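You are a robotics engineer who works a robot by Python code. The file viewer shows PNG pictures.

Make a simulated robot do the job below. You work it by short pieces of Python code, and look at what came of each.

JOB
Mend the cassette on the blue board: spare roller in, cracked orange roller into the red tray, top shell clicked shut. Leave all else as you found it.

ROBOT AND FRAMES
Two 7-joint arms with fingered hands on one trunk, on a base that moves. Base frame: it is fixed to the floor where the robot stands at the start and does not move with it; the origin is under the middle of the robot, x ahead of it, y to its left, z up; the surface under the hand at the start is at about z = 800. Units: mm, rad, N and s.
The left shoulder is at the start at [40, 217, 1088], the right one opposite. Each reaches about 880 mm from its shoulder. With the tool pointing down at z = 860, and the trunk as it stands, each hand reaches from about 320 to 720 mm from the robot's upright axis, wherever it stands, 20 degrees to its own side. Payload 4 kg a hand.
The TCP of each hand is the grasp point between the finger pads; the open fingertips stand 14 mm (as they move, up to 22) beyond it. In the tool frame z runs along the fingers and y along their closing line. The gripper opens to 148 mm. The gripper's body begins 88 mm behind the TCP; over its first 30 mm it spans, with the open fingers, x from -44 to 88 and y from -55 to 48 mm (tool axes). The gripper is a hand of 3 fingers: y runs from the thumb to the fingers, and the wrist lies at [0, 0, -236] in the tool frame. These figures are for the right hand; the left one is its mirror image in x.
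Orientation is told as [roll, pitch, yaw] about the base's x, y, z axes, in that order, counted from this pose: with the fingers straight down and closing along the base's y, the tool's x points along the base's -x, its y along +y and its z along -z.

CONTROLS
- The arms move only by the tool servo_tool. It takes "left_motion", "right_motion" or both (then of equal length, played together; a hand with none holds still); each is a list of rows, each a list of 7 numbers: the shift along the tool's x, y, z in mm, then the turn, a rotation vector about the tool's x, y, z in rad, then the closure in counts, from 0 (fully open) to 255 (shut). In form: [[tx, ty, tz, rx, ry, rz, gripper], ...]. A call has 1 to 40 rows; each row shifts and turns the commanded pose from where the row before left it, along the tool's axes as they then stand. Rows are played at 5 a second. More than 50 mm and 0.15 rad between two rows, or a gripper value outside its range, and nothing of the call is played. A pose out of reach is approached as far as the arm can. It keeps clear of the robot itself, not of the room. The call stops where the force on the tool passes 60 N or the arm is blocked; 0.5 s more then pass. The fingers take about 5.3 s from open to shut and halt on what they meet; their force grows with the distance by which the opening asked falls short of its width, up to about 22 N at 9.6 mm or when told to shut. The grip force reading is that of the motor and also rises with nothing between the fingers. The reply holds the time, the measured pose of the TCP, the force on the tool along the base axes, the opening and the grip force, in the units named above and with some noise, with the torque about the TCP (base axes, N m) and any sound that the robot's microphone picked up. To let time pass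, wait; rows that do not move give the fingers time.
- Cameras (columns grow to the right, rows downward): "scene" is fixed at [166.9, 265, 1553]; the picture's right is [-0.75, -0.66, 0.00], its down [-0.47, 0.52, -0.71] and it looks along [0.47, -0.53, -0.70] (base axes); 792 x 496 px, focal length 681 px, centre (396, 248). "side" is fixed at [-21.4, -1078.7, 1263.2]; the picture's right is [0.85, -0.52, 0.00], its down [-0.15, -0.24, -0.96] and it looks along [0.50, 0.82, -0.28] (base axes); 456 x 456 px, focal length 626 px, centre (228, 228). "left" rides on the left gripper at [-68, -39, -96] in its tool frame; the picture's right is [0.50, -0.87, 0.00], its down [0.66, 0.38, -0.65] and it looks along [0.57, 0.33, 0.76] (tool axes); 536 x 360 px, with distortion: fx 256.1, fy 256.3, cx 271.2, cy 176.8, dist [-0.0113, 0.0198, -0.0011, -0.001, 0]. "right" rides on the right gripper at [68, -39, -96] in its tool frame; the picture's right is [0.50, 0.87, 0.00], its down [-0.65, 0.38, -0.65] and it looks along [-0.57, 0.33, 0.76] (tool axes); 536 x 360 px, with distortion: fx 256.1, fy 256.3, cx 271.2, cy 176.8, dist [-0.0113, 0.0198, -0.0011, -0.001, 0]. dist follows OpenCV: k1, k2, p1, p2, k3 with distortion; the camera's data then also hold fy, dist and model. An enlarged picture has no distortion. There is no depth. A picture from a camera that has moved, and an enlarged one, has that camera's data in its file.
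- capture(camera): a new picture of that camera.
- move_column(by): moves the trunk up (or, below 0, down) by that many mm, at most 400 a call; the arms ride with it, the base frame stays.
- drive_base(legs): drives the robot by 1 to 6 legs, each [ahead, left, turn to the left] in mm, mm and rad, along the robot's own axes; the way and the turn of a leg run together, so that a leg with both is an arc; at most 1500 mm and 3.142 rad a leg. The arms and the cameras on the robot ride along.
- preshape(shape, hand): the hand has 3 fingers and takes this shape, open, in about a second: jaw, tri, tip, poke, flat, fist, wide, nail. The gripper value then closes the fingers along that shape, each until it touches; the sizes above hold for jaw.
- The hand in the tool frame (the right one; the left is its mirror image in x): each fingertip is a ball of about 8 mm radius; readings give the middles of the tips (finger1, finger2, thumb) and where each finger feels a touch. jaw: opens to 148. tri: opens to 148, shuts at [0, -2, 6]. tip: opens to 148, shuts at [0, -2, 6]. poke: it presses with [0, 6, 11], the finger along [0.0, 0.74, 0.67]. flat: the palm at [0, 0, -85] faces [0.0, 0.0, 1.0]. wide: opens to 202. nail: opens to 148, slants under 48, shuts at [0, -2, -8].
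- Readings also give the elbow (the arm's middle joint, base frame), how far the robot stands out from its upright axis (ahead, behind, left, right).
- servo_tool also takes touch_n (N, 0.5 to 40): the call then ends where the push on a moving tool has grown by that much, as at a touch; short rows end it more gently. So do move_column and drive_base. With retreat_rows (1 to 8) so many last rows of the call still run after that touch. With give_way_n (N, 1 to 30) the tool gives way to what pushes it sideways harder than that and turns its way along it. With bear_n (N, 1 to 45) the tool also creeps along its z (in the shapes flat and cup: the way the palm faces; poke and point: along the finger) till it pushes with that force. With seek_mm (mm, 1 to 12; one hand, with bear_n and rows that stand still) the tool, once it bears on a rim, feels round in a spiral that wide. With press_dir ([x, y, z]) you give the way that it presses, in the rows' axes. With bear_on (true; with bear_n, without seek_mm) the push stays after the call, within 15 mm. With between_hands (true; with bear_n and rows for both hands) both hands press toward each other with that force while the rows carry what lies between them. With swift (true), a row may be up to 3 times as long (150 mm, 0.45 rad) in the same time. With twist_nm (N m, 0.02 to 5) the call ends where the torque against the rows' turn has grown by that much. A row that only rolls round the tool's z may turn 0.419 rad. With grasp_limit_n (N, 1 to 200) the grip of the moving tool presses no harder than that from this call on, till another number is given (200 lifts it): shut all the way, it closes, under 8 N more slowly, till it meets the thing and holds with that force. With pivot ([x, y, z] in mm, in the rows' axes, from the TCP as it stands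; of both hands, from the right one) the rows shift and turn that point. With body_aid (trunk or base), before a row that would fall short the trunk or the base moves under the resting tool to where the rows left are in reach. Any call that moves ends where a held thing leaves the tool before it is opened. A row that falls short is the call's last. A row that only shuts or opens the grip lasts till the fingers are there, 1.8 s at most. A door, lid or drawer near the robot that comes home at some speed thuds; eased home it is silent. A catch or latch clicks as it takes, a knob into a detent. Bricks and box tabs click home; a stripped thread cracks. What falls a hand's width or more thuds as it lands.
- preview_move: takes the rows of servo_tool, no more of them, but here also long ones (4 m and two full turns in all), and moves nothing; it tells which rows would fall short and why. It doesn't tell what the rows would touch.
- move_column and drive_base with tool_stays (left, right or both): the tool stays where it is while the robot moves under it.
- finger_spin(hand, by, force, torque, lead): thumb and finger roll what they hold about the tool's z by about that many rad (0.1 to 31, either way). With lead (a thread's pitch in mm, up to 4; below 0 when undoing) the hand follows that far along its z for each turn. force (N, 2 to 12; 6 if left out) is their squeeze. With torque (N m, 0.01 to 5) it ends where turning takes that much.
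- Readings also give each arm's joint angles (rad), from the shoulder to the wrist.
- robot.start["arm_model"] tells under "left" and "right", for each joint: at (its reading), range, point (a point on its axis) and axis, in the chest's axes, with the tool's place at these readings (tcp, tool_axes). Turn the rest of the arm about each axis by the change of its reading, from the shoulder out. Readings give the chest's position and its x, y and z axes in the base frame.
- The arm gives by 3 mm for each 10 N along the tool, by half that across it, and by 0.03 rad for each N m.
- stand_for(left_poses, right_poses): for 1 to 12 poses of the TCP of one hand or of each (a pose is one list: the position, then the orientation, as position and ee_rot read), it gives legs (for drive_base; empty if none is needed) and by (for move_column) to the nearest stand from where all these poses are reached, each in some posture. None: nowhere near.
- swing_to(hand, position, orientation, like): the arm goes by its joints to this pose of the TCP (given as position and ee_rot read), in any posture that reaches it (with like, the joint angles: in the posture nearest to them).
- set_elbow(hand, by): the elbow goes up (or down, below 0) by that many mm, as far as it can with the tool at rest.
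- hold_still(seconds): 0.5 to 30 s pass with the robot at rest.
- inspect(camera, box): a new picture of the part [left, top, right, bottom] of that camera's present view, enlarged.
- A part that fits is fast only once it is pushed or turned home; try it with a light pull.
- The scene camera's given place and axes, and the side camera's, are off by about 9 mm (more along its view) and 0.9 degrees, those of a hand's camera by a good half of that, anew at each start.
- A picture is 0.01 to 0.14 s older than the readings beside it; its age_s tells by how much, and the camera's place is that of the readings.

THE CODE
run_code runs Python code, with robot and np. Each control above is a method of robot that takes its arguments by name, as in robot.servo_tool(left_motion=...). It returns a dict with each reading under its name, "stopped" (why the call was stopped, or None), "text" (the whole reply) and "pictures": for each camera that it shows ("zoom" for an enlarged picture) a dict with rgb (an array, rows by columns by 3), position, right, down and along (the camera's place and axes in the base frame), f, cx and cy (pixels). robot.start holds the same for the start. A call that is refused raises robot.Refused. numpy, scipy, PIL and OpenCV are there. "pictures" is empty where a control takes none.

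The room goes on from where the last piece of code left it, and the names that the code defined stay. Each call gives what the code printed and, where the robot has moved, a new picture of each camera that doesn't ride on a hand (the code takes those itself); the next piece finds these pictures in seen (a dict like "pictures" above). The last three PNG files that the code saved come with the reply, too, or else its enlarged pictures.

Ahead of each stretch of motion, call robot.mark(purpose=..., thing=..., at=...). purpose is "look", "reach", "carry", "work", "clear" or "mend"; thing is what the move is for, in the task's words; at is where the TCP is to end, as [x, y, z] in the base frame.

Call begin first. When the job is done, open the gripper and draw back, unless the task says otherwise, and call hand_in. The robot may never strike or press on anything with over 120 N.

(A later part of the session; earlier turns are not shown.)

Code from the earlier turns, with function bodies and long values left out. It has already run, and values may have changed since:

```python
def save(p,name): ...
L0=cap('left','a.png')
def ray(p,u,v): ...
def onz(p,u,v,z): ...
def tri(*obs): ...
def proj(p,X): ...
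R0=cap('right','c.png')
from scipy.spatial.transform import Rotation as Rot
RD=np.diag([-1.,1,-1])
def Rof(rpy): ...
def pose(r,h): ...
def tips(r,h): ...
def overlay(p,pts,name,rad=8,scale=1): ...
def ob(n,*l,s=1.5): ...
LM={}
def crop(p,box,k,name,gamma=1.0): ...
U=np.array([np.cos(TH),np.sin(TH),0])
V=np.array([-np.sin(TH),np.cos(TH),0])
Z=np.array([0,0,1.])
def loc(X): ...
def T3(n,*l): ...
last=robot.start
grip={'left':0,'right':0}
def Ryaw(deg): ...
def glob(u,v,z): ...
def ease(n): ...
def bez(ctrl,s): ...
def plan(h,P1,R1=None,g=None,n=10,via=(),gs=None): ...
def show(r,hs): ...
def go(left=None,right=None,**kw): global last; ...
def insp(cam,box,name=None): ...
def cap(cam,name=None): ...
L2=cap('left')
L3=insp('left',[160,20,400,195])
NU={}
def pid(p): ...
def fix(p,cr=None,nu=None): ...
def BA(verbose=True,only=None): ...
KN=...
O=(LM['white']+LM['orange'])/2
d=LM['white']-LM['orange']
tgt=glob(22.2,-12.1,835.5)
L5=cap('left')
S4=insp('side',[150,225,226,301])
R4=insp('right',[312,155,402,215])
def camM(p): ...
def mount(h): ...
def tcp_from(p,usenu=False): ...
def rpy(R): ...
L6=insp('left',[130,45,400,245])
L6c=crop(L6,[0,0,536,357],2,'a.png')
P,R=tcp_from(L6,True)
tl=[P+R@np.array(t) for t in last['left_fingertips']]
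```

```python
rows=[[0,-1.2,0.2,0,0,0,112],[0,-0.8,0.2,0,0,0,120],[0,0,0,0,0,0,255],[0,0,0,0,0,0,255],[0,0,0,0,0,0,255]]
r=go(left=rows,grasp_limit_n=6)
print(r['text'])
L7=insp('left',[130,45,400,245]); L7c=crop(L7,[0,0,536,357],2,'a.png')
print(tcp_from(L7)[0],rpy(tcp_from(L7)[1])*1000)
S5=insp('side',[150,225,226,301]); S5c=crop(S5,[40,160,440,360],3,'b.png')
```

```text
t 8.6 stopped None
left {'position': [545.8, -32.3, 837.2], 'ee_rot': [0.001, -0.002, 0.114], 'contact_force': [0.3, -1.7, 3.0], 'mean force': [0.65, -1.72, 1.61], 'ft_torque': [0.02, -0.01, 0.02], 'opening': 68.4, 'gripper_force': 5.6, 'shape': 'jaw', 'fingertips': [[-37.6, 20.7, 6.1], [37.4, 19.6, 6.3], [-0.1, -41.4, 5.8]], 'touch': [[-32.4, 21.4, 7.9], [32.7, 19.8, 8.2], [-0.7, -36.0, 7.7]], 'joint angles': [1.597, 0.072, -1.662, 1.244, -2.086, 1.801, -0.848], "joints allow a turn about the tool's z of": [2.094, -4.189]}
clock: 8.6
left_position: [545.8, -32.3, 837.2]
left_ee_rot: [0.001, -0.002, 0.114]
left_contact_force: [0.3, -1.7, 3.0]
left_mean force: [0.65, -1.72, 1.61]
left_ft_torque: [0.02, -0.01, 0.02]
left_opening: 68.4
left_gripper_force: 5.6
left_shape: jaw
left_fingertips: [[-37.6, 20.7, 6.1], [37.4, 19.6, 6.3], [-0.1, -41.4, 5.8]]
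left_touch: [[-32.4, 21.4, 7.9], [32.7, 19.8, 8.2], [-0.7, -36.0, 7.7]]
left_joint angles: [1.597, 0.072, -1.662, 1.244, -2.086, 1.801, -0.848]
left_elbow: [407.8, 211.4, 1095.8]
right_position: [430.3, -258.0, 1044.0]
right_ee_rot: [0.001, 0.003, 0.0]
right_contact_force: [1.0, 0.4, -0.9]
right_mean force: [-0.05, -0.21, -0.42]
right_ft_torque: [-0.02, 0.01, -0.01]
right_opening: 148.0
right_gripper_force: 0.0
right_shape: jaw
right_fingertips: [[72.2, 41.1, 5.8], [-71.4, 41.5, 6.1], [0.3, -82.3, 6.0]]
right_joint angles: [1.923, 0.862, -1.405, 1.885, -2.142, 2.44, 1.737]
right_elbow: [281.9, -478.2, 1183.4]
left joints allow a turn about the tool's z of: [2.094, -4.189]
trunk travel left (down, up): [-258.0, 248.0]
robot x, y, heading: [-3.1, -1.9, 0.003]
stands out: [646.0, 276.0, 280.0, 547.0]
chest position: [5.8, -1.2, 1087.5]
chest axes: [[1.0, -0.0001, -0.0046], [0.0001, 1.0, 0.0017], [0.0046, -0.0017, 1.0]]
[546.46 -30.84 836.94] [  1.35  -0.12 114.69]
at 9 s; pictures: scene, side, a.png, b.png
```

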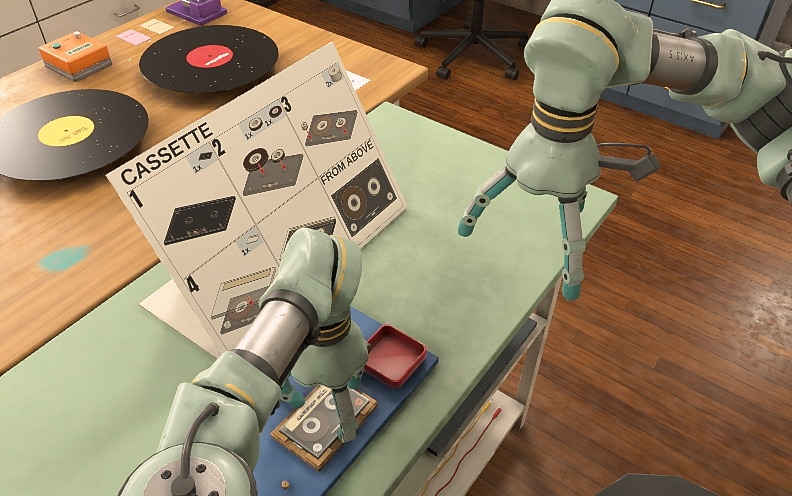

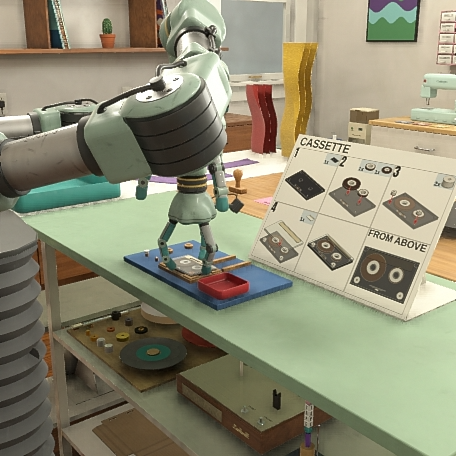

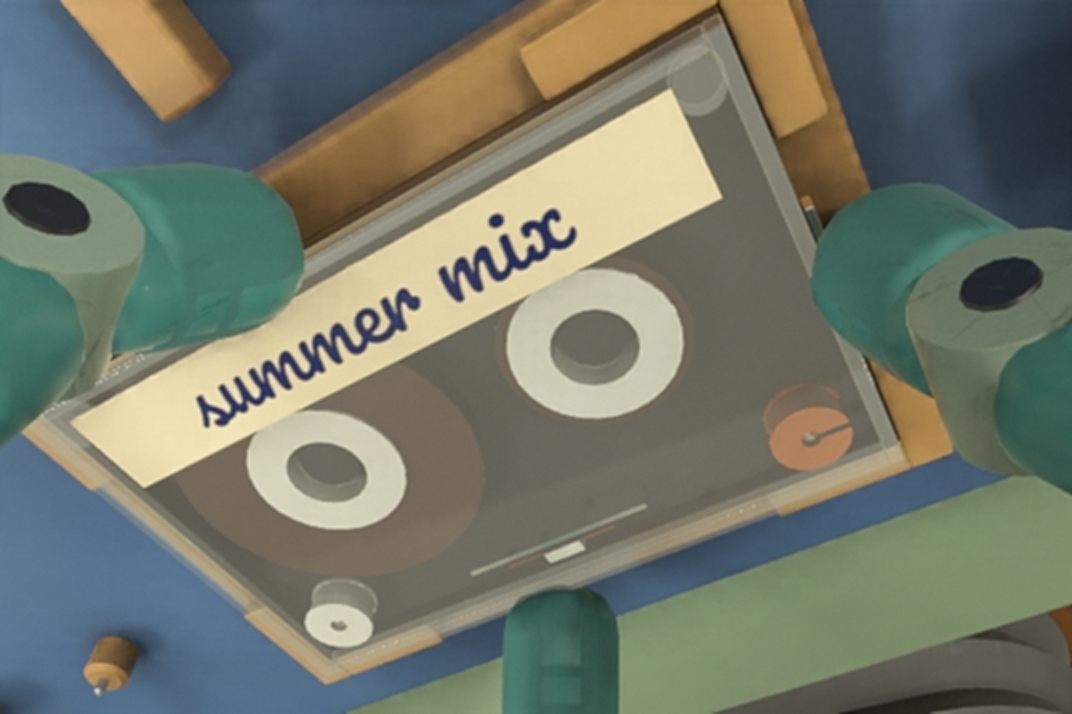

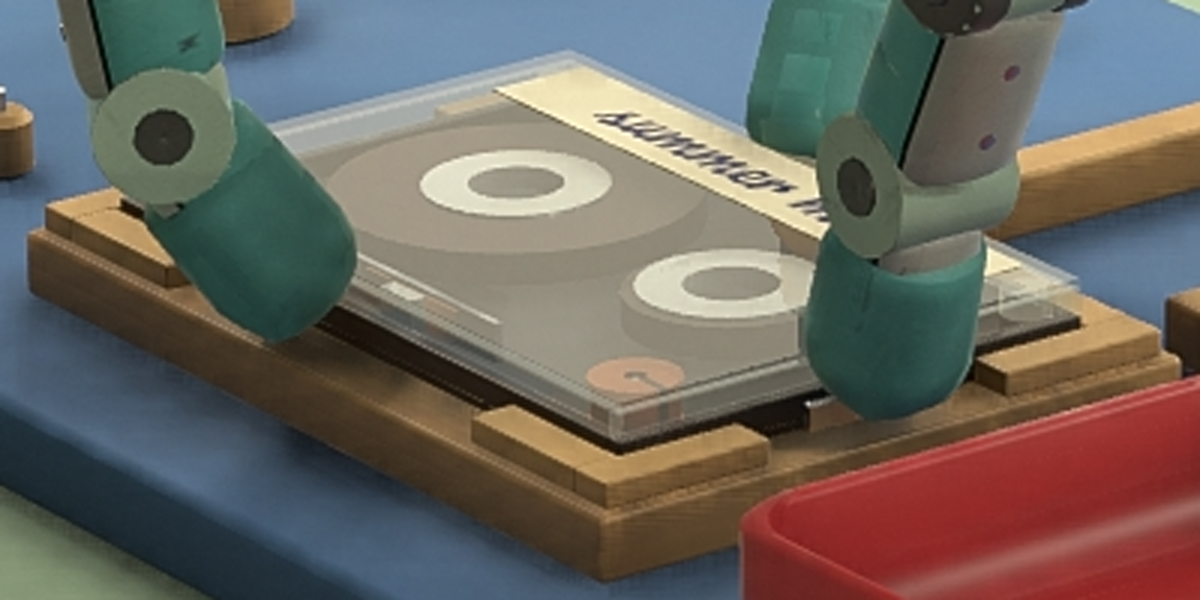

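```python
GRASP=last
robot.mark(purpose='carry',thing='top shell',at=[546.5,-31,857])
rows=[[0,0,-d,0,0,0,255] for d in (0.7,1.3,2,3,4,5,4)]
r=go(left=rows,touch_n=10)
L8=insp('left',[130,45,400,245]); L8c=crop(L8,[0,0,536,357],2,'a.png')
print(tcp_from(L8)[0],rpy(tcp_from(L8)[1])*1000)
S6=insp('side',[150,225,226,301]); S6c=crop(S6,[40,90,440,360],3,'b.png')
print([l for l in r['text'].split('\n') if not l.startswith(('left','right'))])
```

```text
t 10.5 stopped None
left {'position': [547.4, -31.5, 856.5], 'ee_rot': [0.001, 0.0, 0.116], 'contact_force': [0.3, 0.2, 0.3], 'ft_torque': [0.0, 0.03, 0.01], 'opening': 60.2, 'gripper_force': 6.1, 'shape': 'jaw', 'fingertips': [[-33.9, 17.5, 5.4], [33.9, 18.1, 6.0], [-0.5, -35.9, 5.3]], 'touch': [[-32.5, 23.0, 15.1], [31.5, 23.0, 15.1], [0.0, -38.2, 14.2]], 'joint angles': [1.634, 0.073, -1.658, 1.25, -2.065, 1.827, -0.859], "joints allow a turn about the tool's z of": [2.094, -4.189]}
{'heard': 'pop'}
[547.16 -30.72 856.41] [ -0.22  -1.23 115.34]
['clock: 10.5', 'trunk travel left (down, up): [-258.0, 248.0]', 'robot x, y, heading: [-3.1, -1.9, 0.003]', 'stands out: [645.0, 276.0, 281.0, 547.0]', 'chest position: [6.0, -0.9, 1087.5]', 'chest axes: [[1.0, 0.0, -0.0049], [0.0, 1.0, 0.0014], [0.0049, -0.0014, 1.0]]', 'heard: pop']
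at 11 s; pictures: scene, side, a.png, b.png
```

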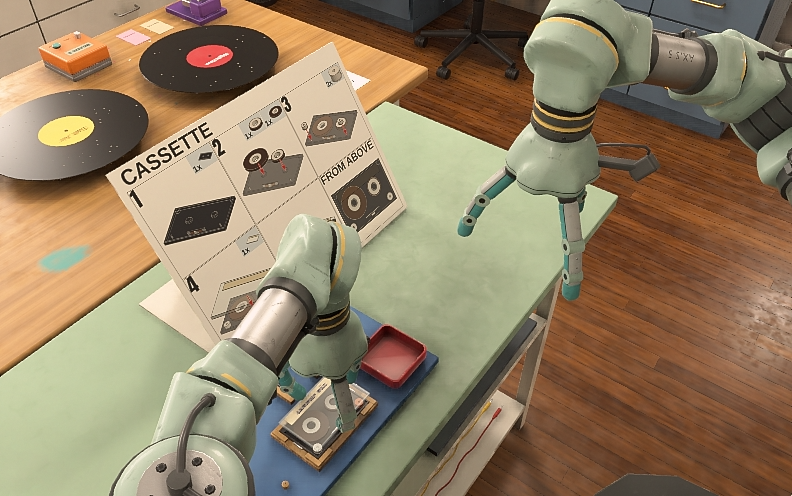

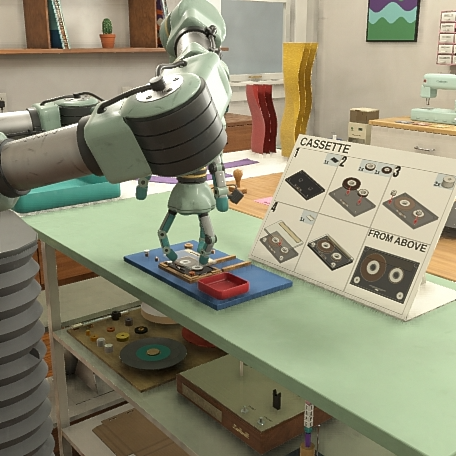

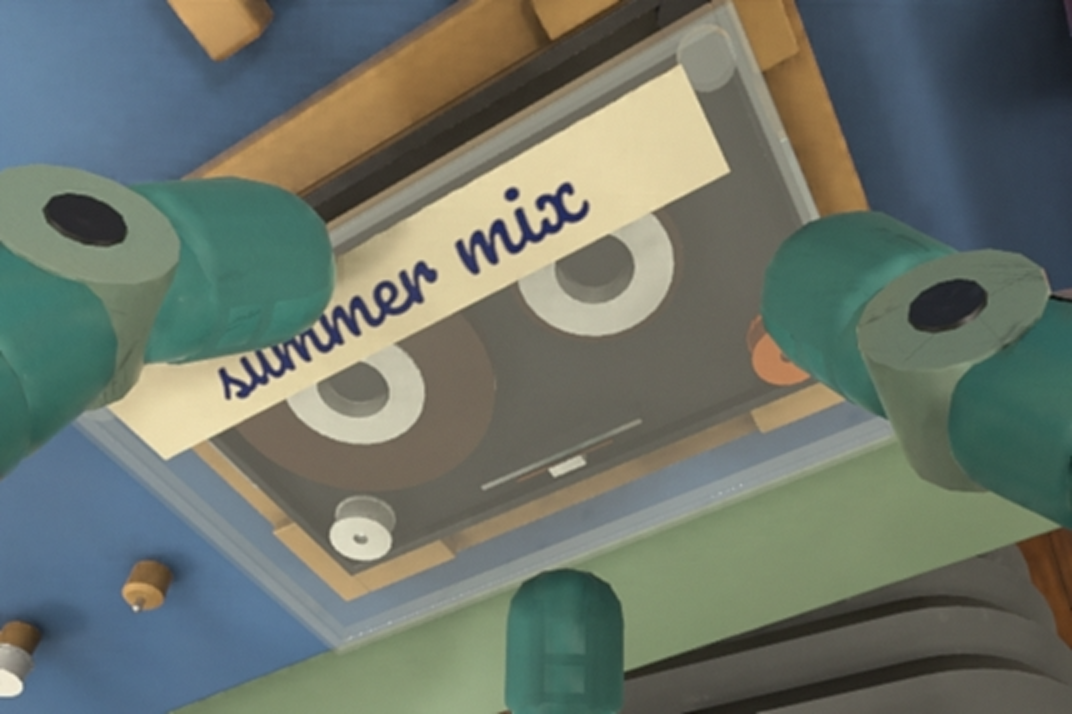

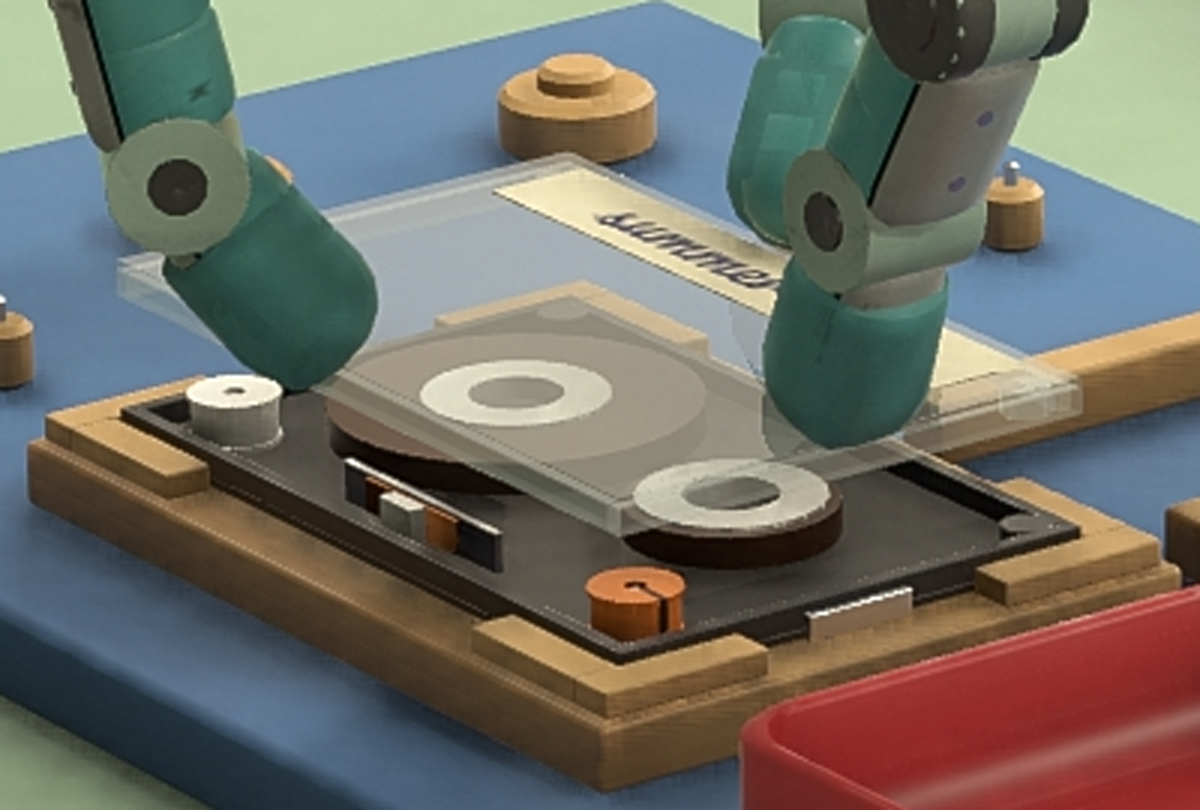

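```python
L9=insp('left',[130,45,400,245])
print(np.abs(L9['rgb'].astype(float)-L8['rgb']).mean(),L9['position'],L8['position'])
R5=insp('right',[280,180,370,240]);R5c=crop(R5,[0,0,536,357],2,'a.png')
S7=insp('side',[190,225,266,301]);S7c=crop(S7,[0,100,456,330],2,'b.png')
_=crop(L9,[0,0,536,357],2,'c.png')
```

```text
4.520430062572292 [618.9 -61.8 952.5] [618.9 -61.8 952.5]
at 11 s; pictures: a.png, b.png, c.png
```

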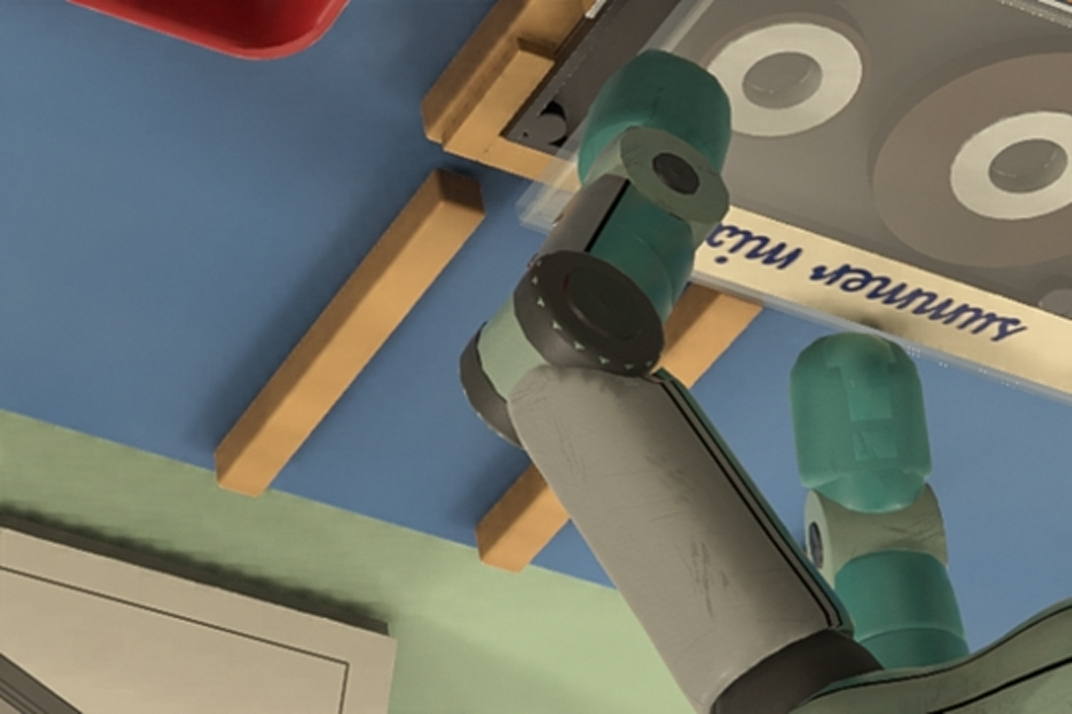

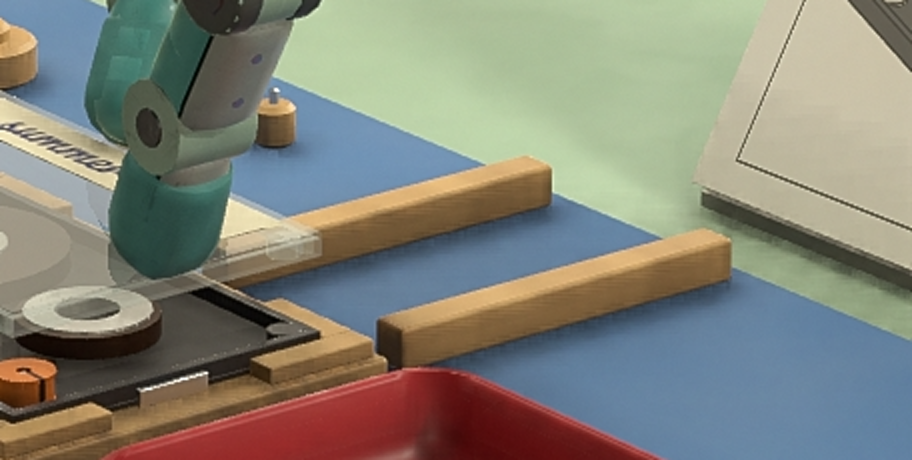

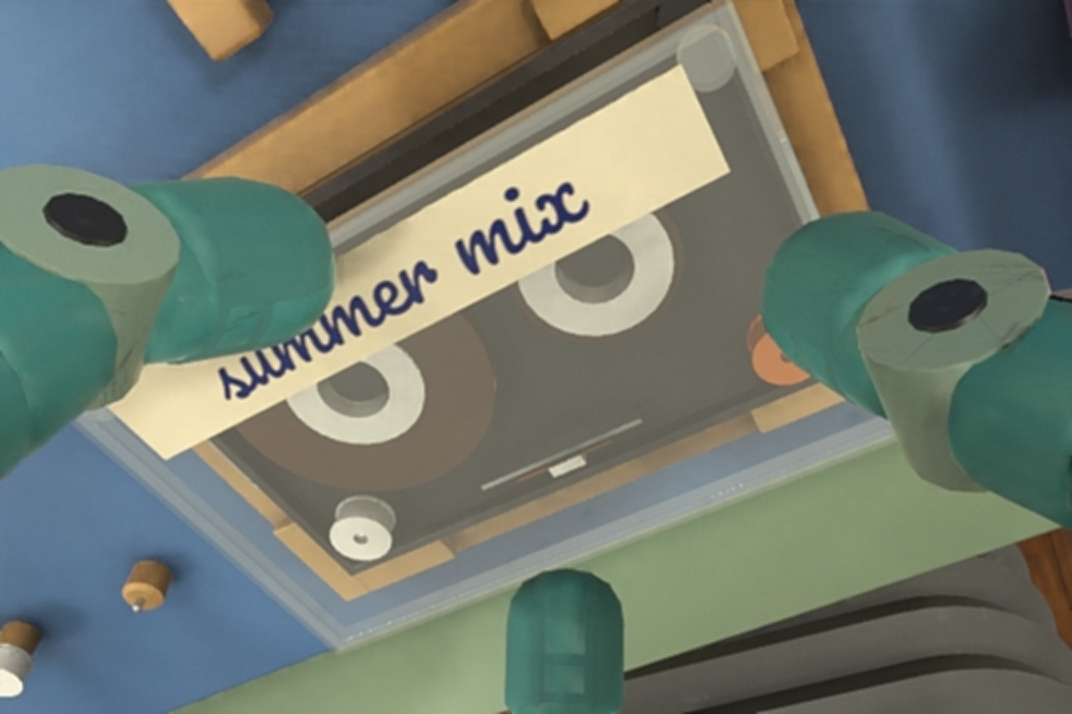

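```python
O=(LM['white']+LM['orange'])/2;O[2]=0
T3('railR far',(R5c,240,491),(S7c,717,235))
T3('railR near',(R5c,465,208),(S7c,390,324))
T3('railL far',(R5c,500,566),(S7c,538,162))
T3('card corner',(R5c,392,638),(S7c,697,184))
T3('labFR',(L8c,681,65),(S6c,1024,360),(R5c,694,269))
T3('labNL',(L8c,165,459),(S6c,493,191))
T3('topNL',(L8c,337,651),(S6c,117,259))
K4=insp('scene',[90,30,420,380],'a.png')
sd_=seen['side'];sd_['cam']='side';sc_=seen['scene'];sc_['cam']='scene'
T3('card top left',(sc_,106,174),(sd_,301,135))
print([proj(fix(S6c),glob(-9.5,-50,z)) for z in (838,839,840,841,842,843,844)])
```

```text
railR far [672.98 -50.45 820.88] local [144.86 -45.18 820.88] [0.36, 0.36]
railR near [600.78 -58.65 820.94] local [ 72.19 -45.15 820.94] [0.22, 0.22]
railL far [666.77  -1.76 821.3 ] local [144.2   3.9 821.3] [0.22, 0.22]
card corner [707.34   7.39 806.83] local [185.55   8.4  806.83] [0.4, 0.4]
labFR [578.23 -53.32 845.64] local [ 50.4  -37.3  845.64] [6.21, 5.18, 10.85]
labNL [557.37  24.83 843.37] local [ 38.52  42.71 843.37] [0.24, 0.24]
topNL [509.68  26.53 842.72] local [ -8.67  49.8  842.72] [0.62, 0.62]
card top left [ 859.38   25.56 1064.02] local [ 338.67    9.24 1064.02] [0.11, 0.11]
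[array([615.18, 543.25]), array([615.04, 534.58]), array([614.9, 525.9]), array([614.76, 517.22]), array([614.62, 508.53]), array([614.48, 499.84]), array([614.34, 491.15])]
at 11 s; pictures: a.png
```

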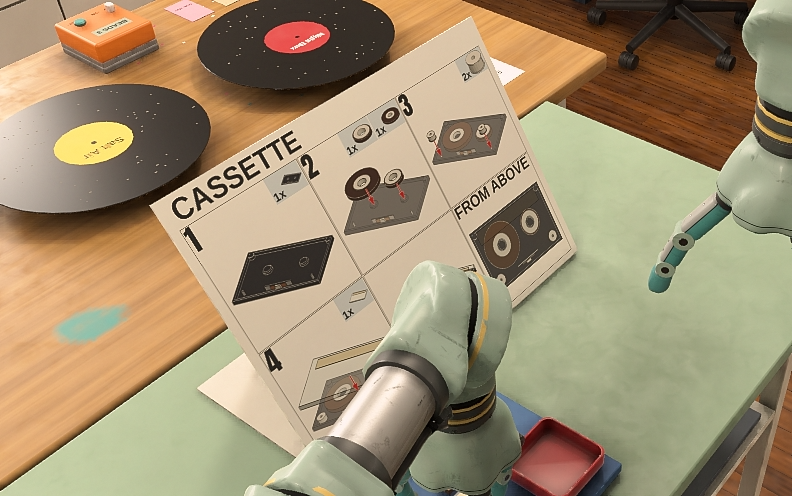

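```python
P,R=pose(last,'left')
tgt=P+85.6*U-20.8*V-13*Z
rows=plan('left',tgt,None,255,n=12,via=[P+30*U-7*V+3*Z,tgt+10*Z])
print(tgt);print(robot.preview_move(left_motion=rows+[[0,0,6,0,0,0,255]])['text'])
print(robot.stand_for(left_poses=[[*map(float,tgt-5*Z),0,0,0.115],[*map(float,tgt+30*Z),0,0,0.115],[548,-146,825,0,0,0.115]])['text'])
print(robot.start['arm_model']['left'])
```

```text
[634.8  -42.48 843.5 ]
every row is in reach
left fingertips at the last pose, as now bent (base frame): [[667.0, -21.0, 831.0], [599.0, -29.0, 831.0], [639.0, -79.0, 832.0]]
legs: [[150.0, 0.0, 0.0]]
by: 0.0
{'at': [1.88304, 0.53599, -1.6448, 1.66155, -1.95983, 1.99753, -1.10724], 'range': [[-1.15192, 2.96706], [-0.40143, 2.56563], [-2.56563, 2.56563], [0.03491, 2.51327], [-2.86234, 2.86234], [-2.86234, 2.86234], [-3.00197, 3.00197]], 'point': [[35.1, 147.0, 0.9], [35.1, 217.2, 0.9], [124.6, 273.2, 30.2], [348.7, 378.0, 101.2], [412.8, 310.9, 115.2], [494.2, 140.9, 127.3], [494.7, 140.9, 72.3]], 'axis': [[0.0, -1.0, 0.0006], [-0.3114, 0.0006, 0.9503], [-0.817, -0.5108, -0.2675], [0.2747, 0.0631, -0.9595], [-0.4308, 0.9001, -0.0642], [0.383, 0.7748, 0.5029], [-0.0082, 0.0005, 1.0]], 'slides': [False, False, False, False, False, False, False], 'tcp': [496.1, 140.8, -108.4], 'tool_axes': [[-1.0, -0.0001, -0.0082], [-0.0001, 1.0, -0.0005], [0.0082, -0.0005, -1.0]]}
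at 11 s; pictures: scene, side
```

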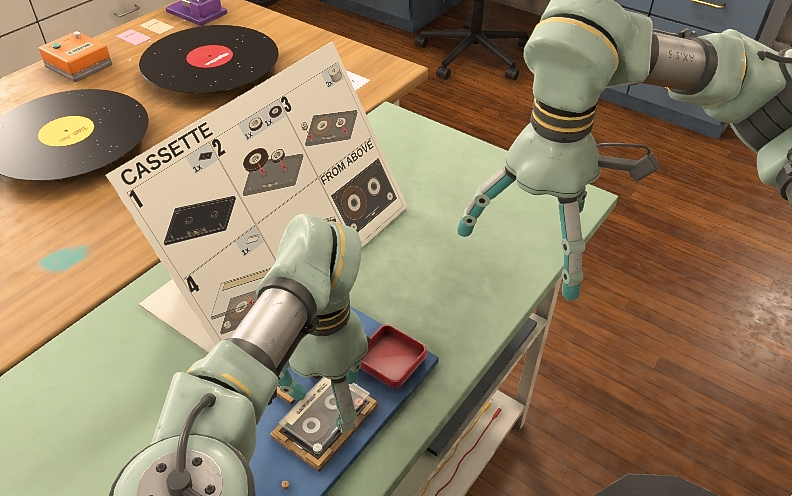

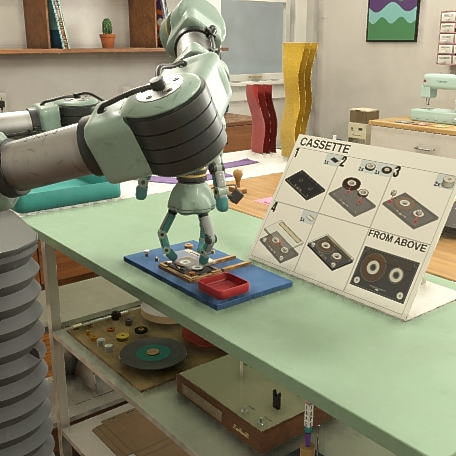

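```python
robot.mark(purpose='carry',thing='top shell',at=list(map(float,tgt-5*Z)))
r=go(left=rows)
L10=insp('left',[130,45,400,245]); L10c=crop(L10,[0,0,536,357],2,'a.png')
print(tcp_from(L10)[0],rpy(tcp_from(L10)[1])*1000)
S8=insp('side',[190,225,266,301]);S8c=crop(S8,[0,60,456,330],2,'b.png')
R6=insp('right',[285,185,375,245]);R6c=crop(R6,[0,0,536,357],2,'c.png')
```

```text
t 13.6 stopped None
left {'position': [636.1, -44.3, 843.3], 'ee_rot': [0.001, 0.0, 0.116], 'contact_force': [-0.3, -0.6, -1.5], 'ft_torque': [-0.03, -0.02, 0.01], 'opening': 60.0, 'gripper_force': 6.2, 'shape': 'jaw', 'fingertips': [[-33.9, 17.5, 5.4], [33.9, 18.1, 6.0], [-0.5, -35.9, 5.3]], 'touch': [[-31.4, 22.6, 14.9], [31.1, 22.1, 14.4], [0.3, -38.0, 14.0]], 'joint angles': [1.585, -0.291, -1.745, 0.283, -1.984, 1.854, -1.471], "joints allow a turn about the tool's z of": [0.0, 0.0]}
[635.85 -44.34 843.29] [  1.98   0.23 116.98]
at 14 s; pictures: scene, side, a.png, b.png, c.png
```

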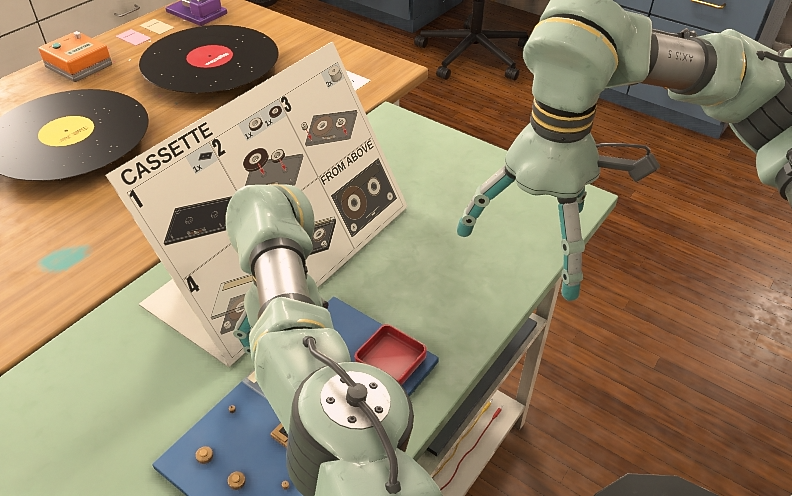

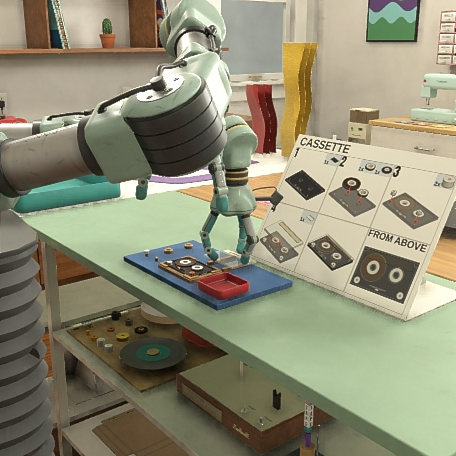

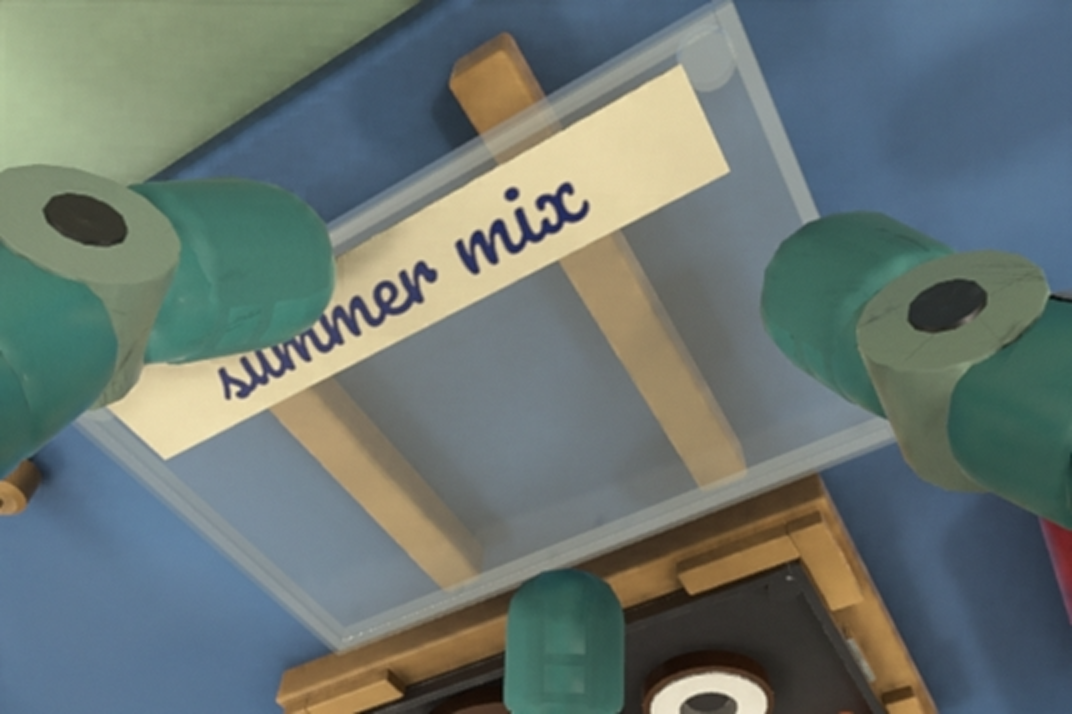

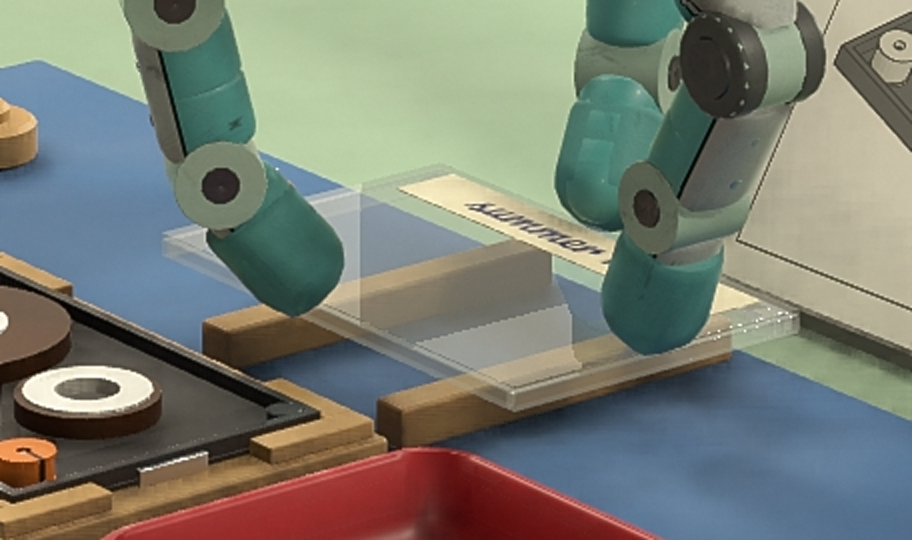

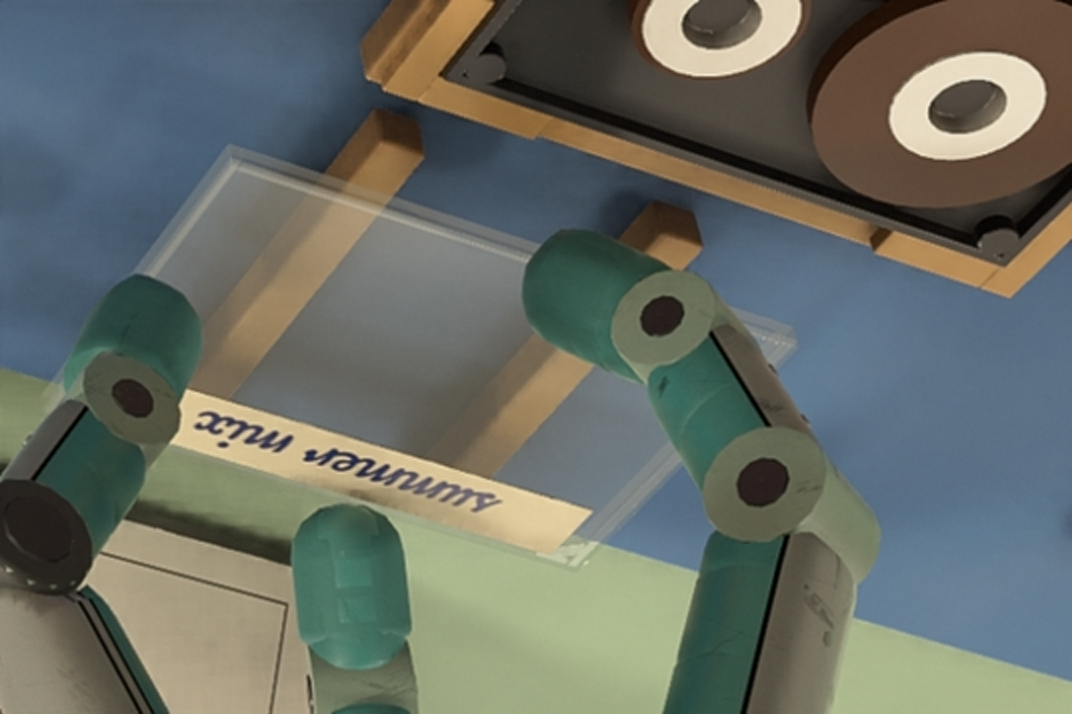

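```python
rows=[[0.5,0.8,1.5,0,0,0,255],[0.4,0.7,1.5,0,0,0,255],[0,0,1,0,0,0,255],[0,0,0.8,0,0,0,255],[0,0,0.6,0,0,0,255],[0,0,0.5,0,0,0,255]]
r=go(left=rows,touch_n=2)
L11=insp('left',[130,45,400,245]); L11c=crop(L11,[0,0,536,357],2,'a.png')
print(tcp_from(L11)[0],rpy(tcp_from(L11)[1])*1000)
S9=insp('side',[190,225,266,301]);S9c=crop(S9,[0,60,456,330],2,'b.png')
```

```text
t 15.6 stopped stopped in row 6 (left hand): the force on the tool changed by as much as was asked; the commanded pose now lies on the row's line, as far along as the tool got
left {'position': [636.4, -42.6, 838.1], 'ee_rot': [0.001, -0.002, 0.116], 'contact_force': [1.1, 0.5, 1.2], 'ft_torque': [-0.01, -0.07, 0.03], 'opening': 60.3, 'gripper_force': 6.0, 'shape': 'jaw', 'fingertips': [[-33.9, 17.5, 5.4], [34.2, 17.8, 4.1], [-0.5, -35.9, 5.3]], 'touch': [[-32.3, 21.1, 15.5], [32.6, 21.3, 14.0], [1.0, -37.8, 13.4]], 'joint angles': [1.578, -0.29, -1.745, 0.286, -1.986, 1.843, -1.464], "joints allow a turn about the tool's z of": [1.571, -4.538]}
{'stopped in row 6 (left hand)': "the force on the tool changed by as much as was asked; the commanded pose now lies on the row's line, as far along as the tool got"}
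[636.28 -42.77 837.13] [  1.16  -0.21 117.68]
at 16 s; pictures: scene, side, a.png, b.png
```

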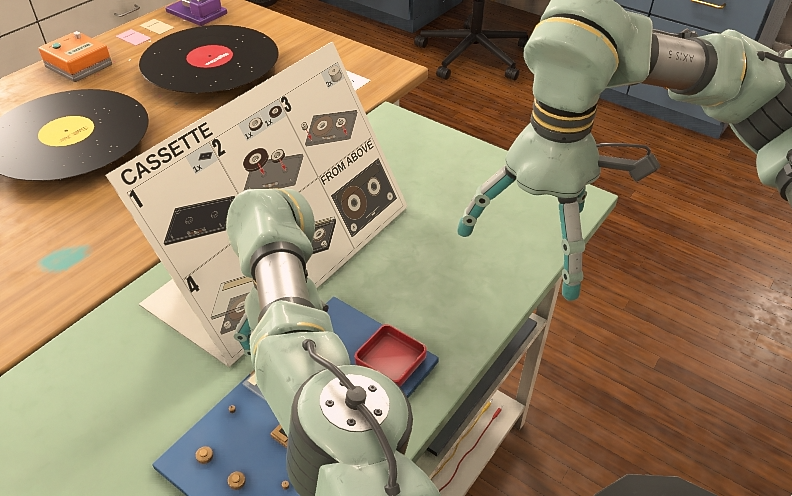

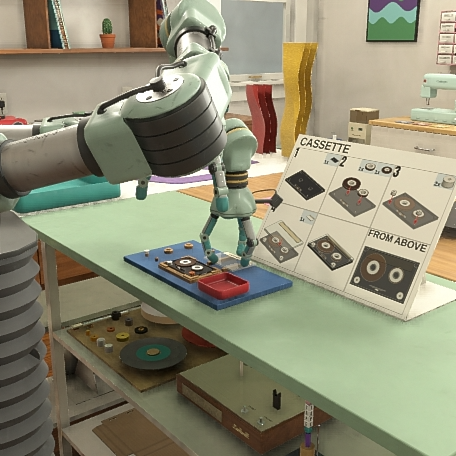

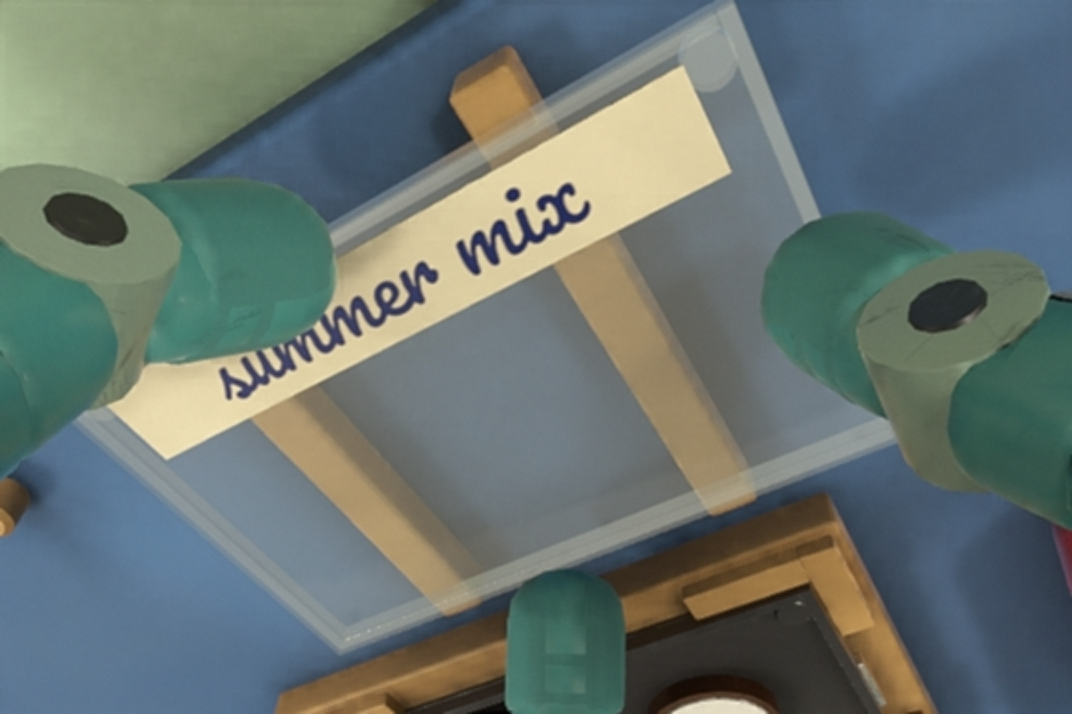

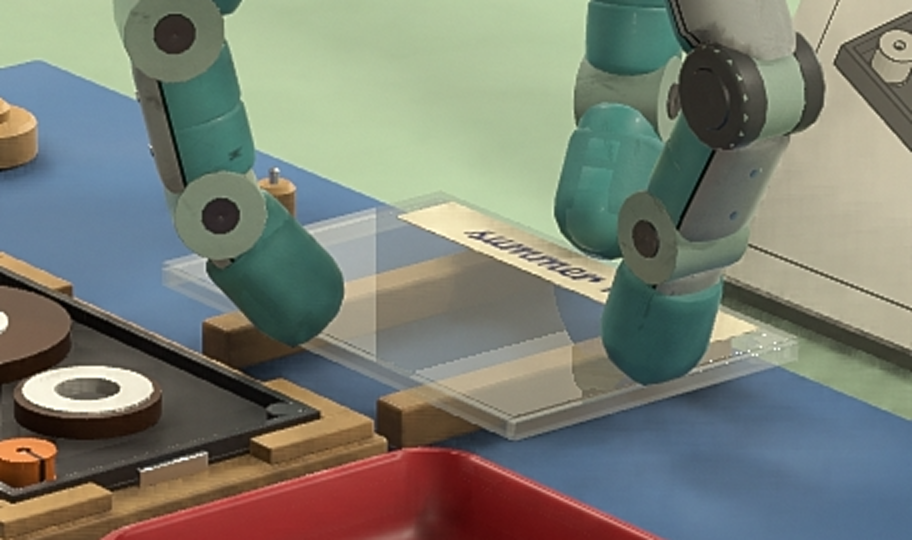

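```python
RAILPOSE=tcp_from(L11)
robot.mark(purpose='clear',thing='top shell',at=[636,-43,840])
r=go(left=[[0,0,0,0,0,0,112]])
tgt=np.array([*LM['orange'][:2],885.])
P,R=pose(last,'left')
rows=plan('left',tgt,Ryaw(-15),40,n=12,via=[P+50*Z,tgt+[25,5,5]])
print(robot.preview_move(left_motion=rows)['text'])
if r['left_opening']>76:
    robot.mark(purpose='reach',thing='cracked orange roller',at=[528.4,-61.6,826])
    r=go(left=rows)
    r=robot.preshape(shape='nail',hand='left');last=r;grip['left']=0;show(r,['left'])
    L12=cap('left');overlay(fix(L12),tips(last,'left'),'a.png',scale=2)
    S10=insp('side',[150,215,260,325],'b.png')
```

```text
t 17.4 stopped None
left {'position': [636.2, -42.6, 837.6], 'ee_rot': [0.001, 0.0, 0.116], 'contact_force': [0.2, 0.6, 0.8], 'mean force': [-0.02, 0.16, 0.42], 'ft_torque': [-0.01, -0.01, 0.04], 'opening': 82.2, 'gripper_force': 0.2, 'shape': 'jaw', 'fingertips': [[-42.5, 24.8, 6.7], [42.9, 24.6, 6.1], [-0.3, -49.1, 4.7]], 'joint angles': [1.576, -0.29, -1.745, 0.286, -1.986, 1.845, -1.466], "joints allow a turn about the tool's z of": [1.571, -4.538]}
every row is in reach
left fingertips at the last pose, as now bent (base frame): [[574.0, -47.0, 880.0], [491.0, -25.0, 880.0], [514.0, -108.0, 881.0]]
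t 20.4 stopped None
left {'position': [525.7, -59.7, 885.1], 'ee_rot': [0.001, -0.002, -0.26], 'contact_force': [-0.2, 0.1, -0.4], 'ft_torque': [0.0, -0.01, -0.01], 'opening': 123.5, 'gripper_force': 0.0, 'shape': 'jaw', 'fingertips': [[-61.5, 35.1, 6.4], [61.3, 34.7, 5.6], [0.7, -69.7, 6.4]], 'joint angles': [1.712, 0.023, -1.679, 1.276, -1.986, 1.826, -1.164], "joints allow a turn about the tool's z of": [1.745, -4.538]}
t 21.2 stopped None
left {'position': [525.7, -59.6, 884.9], 'ee_rot': [0.001, -0.002, -0.262], 'contact_force': [-0.1, -0.7, -0.2], 'ft_torque': [-0.01, -0.01, -0.02], 'opening': 146.6, 'gripper_force': 0.1, 'shape': 'nail', 'fingertips': [[-70.5, 40.6, 6.2], [71.1, 41.1, 6.0], [-0.1, -82.6, 6.8]], 'joint angles': [1.712, 0.023, -1.679, 1.276, -1.984, 1.826, -1.166]}
at 21 s; pictures: scene, side, a.png, b.png
```

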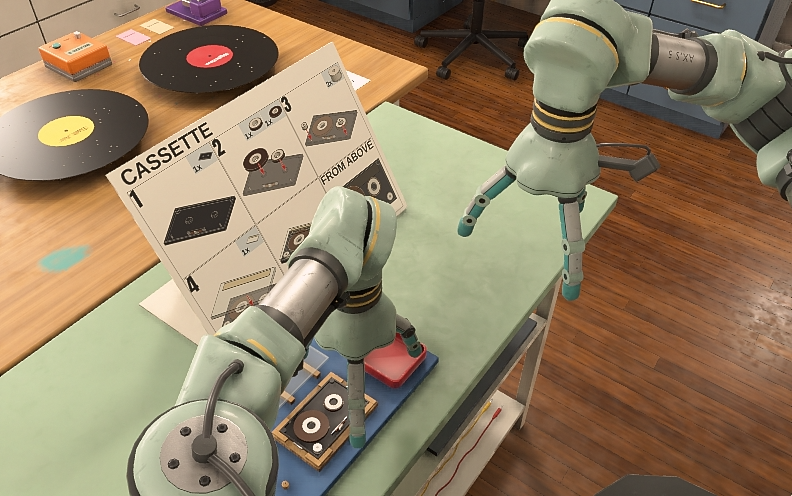

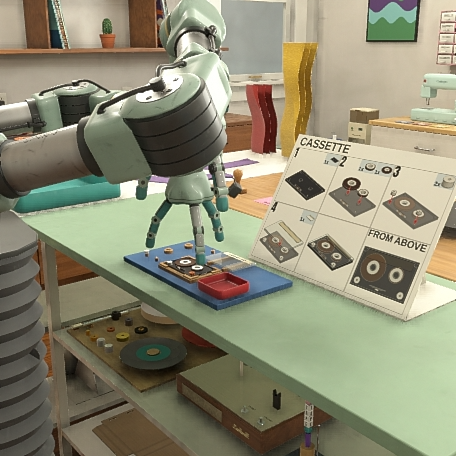

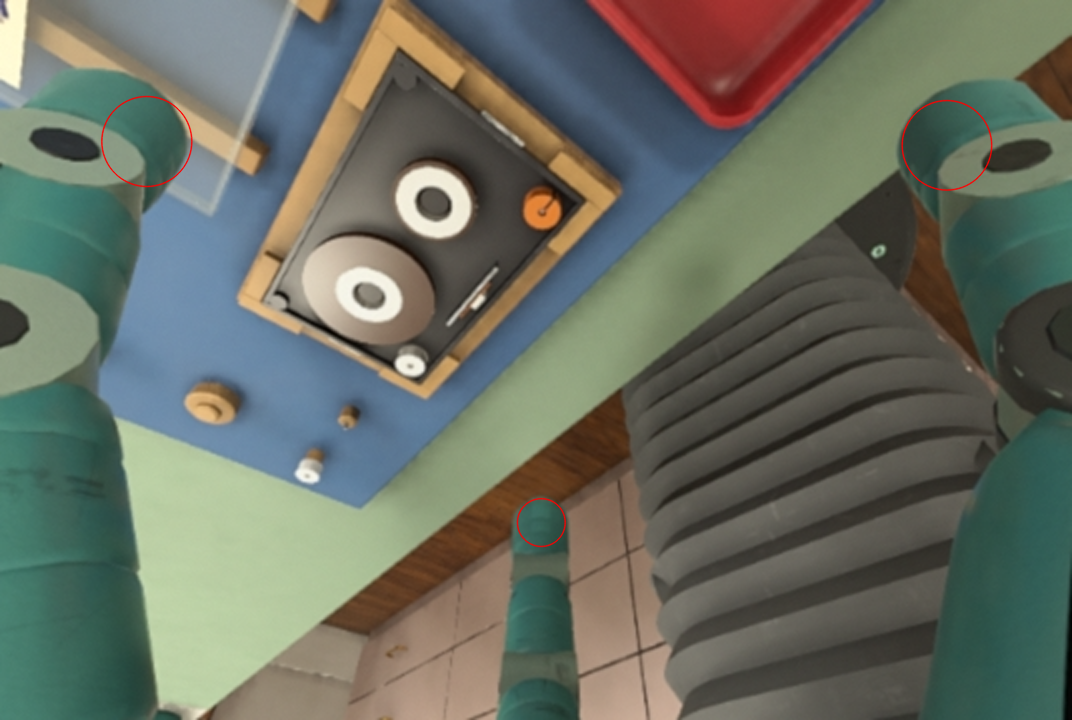

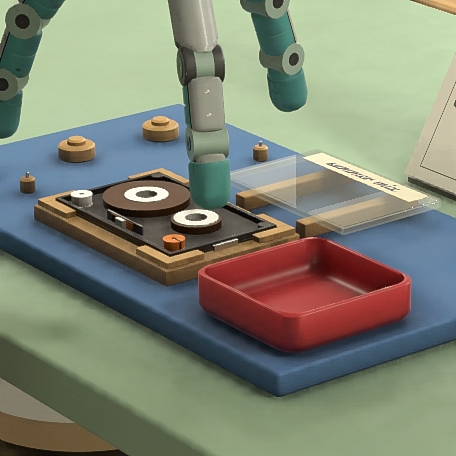

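```python
def zoomat(cam,base,X,name=None,k=2,half=45):
    u,v=proj(fix(base),X); W,H=base['rgb'].shape[1],base['rgb'].shape[0]
    hh=half*H/W
    u=np.clip(u,half,W-half);v=np.clip(v,hh,H-hh)
    p=insp(cam,[u-half,v-hh,u+half,v+hh])
    return crop(p,[0,0,p['rgb'].shape[1],p['rgb'].shape[0]],k,name)
L13=zoomat('left',L12,LM['orange'],'a.png')
L14=insp('left',[85,70,295,250]);L14c=crop(L14,[0,0,536,357],2,'b.png')
for n in ['white','orange','hubL','hubR','pinA','spare','bigA']: print(n,proj(fix(L14c),LM[n]))
print(proj(fix(L13),LM['orange']))
R7=insp('right',[312,155,402,215]);R7c=crop(R7,[0,0,536,357],2,'c.png')
print(tcp_from(L12)[0])
```

```text
white [594.71 451.17]
orange [857.15 149.75]
hubL [514.01 313.57]
hubR [642.65 133.27]
pinA [466.02 573.65]
spare [390.43 669.75]
bigA [191.05 547.9 ]
[536.08 359.6 ]
[527.03 -59.96 886.18]
at 21 s; pictures: a.png, b.png, c.png
```

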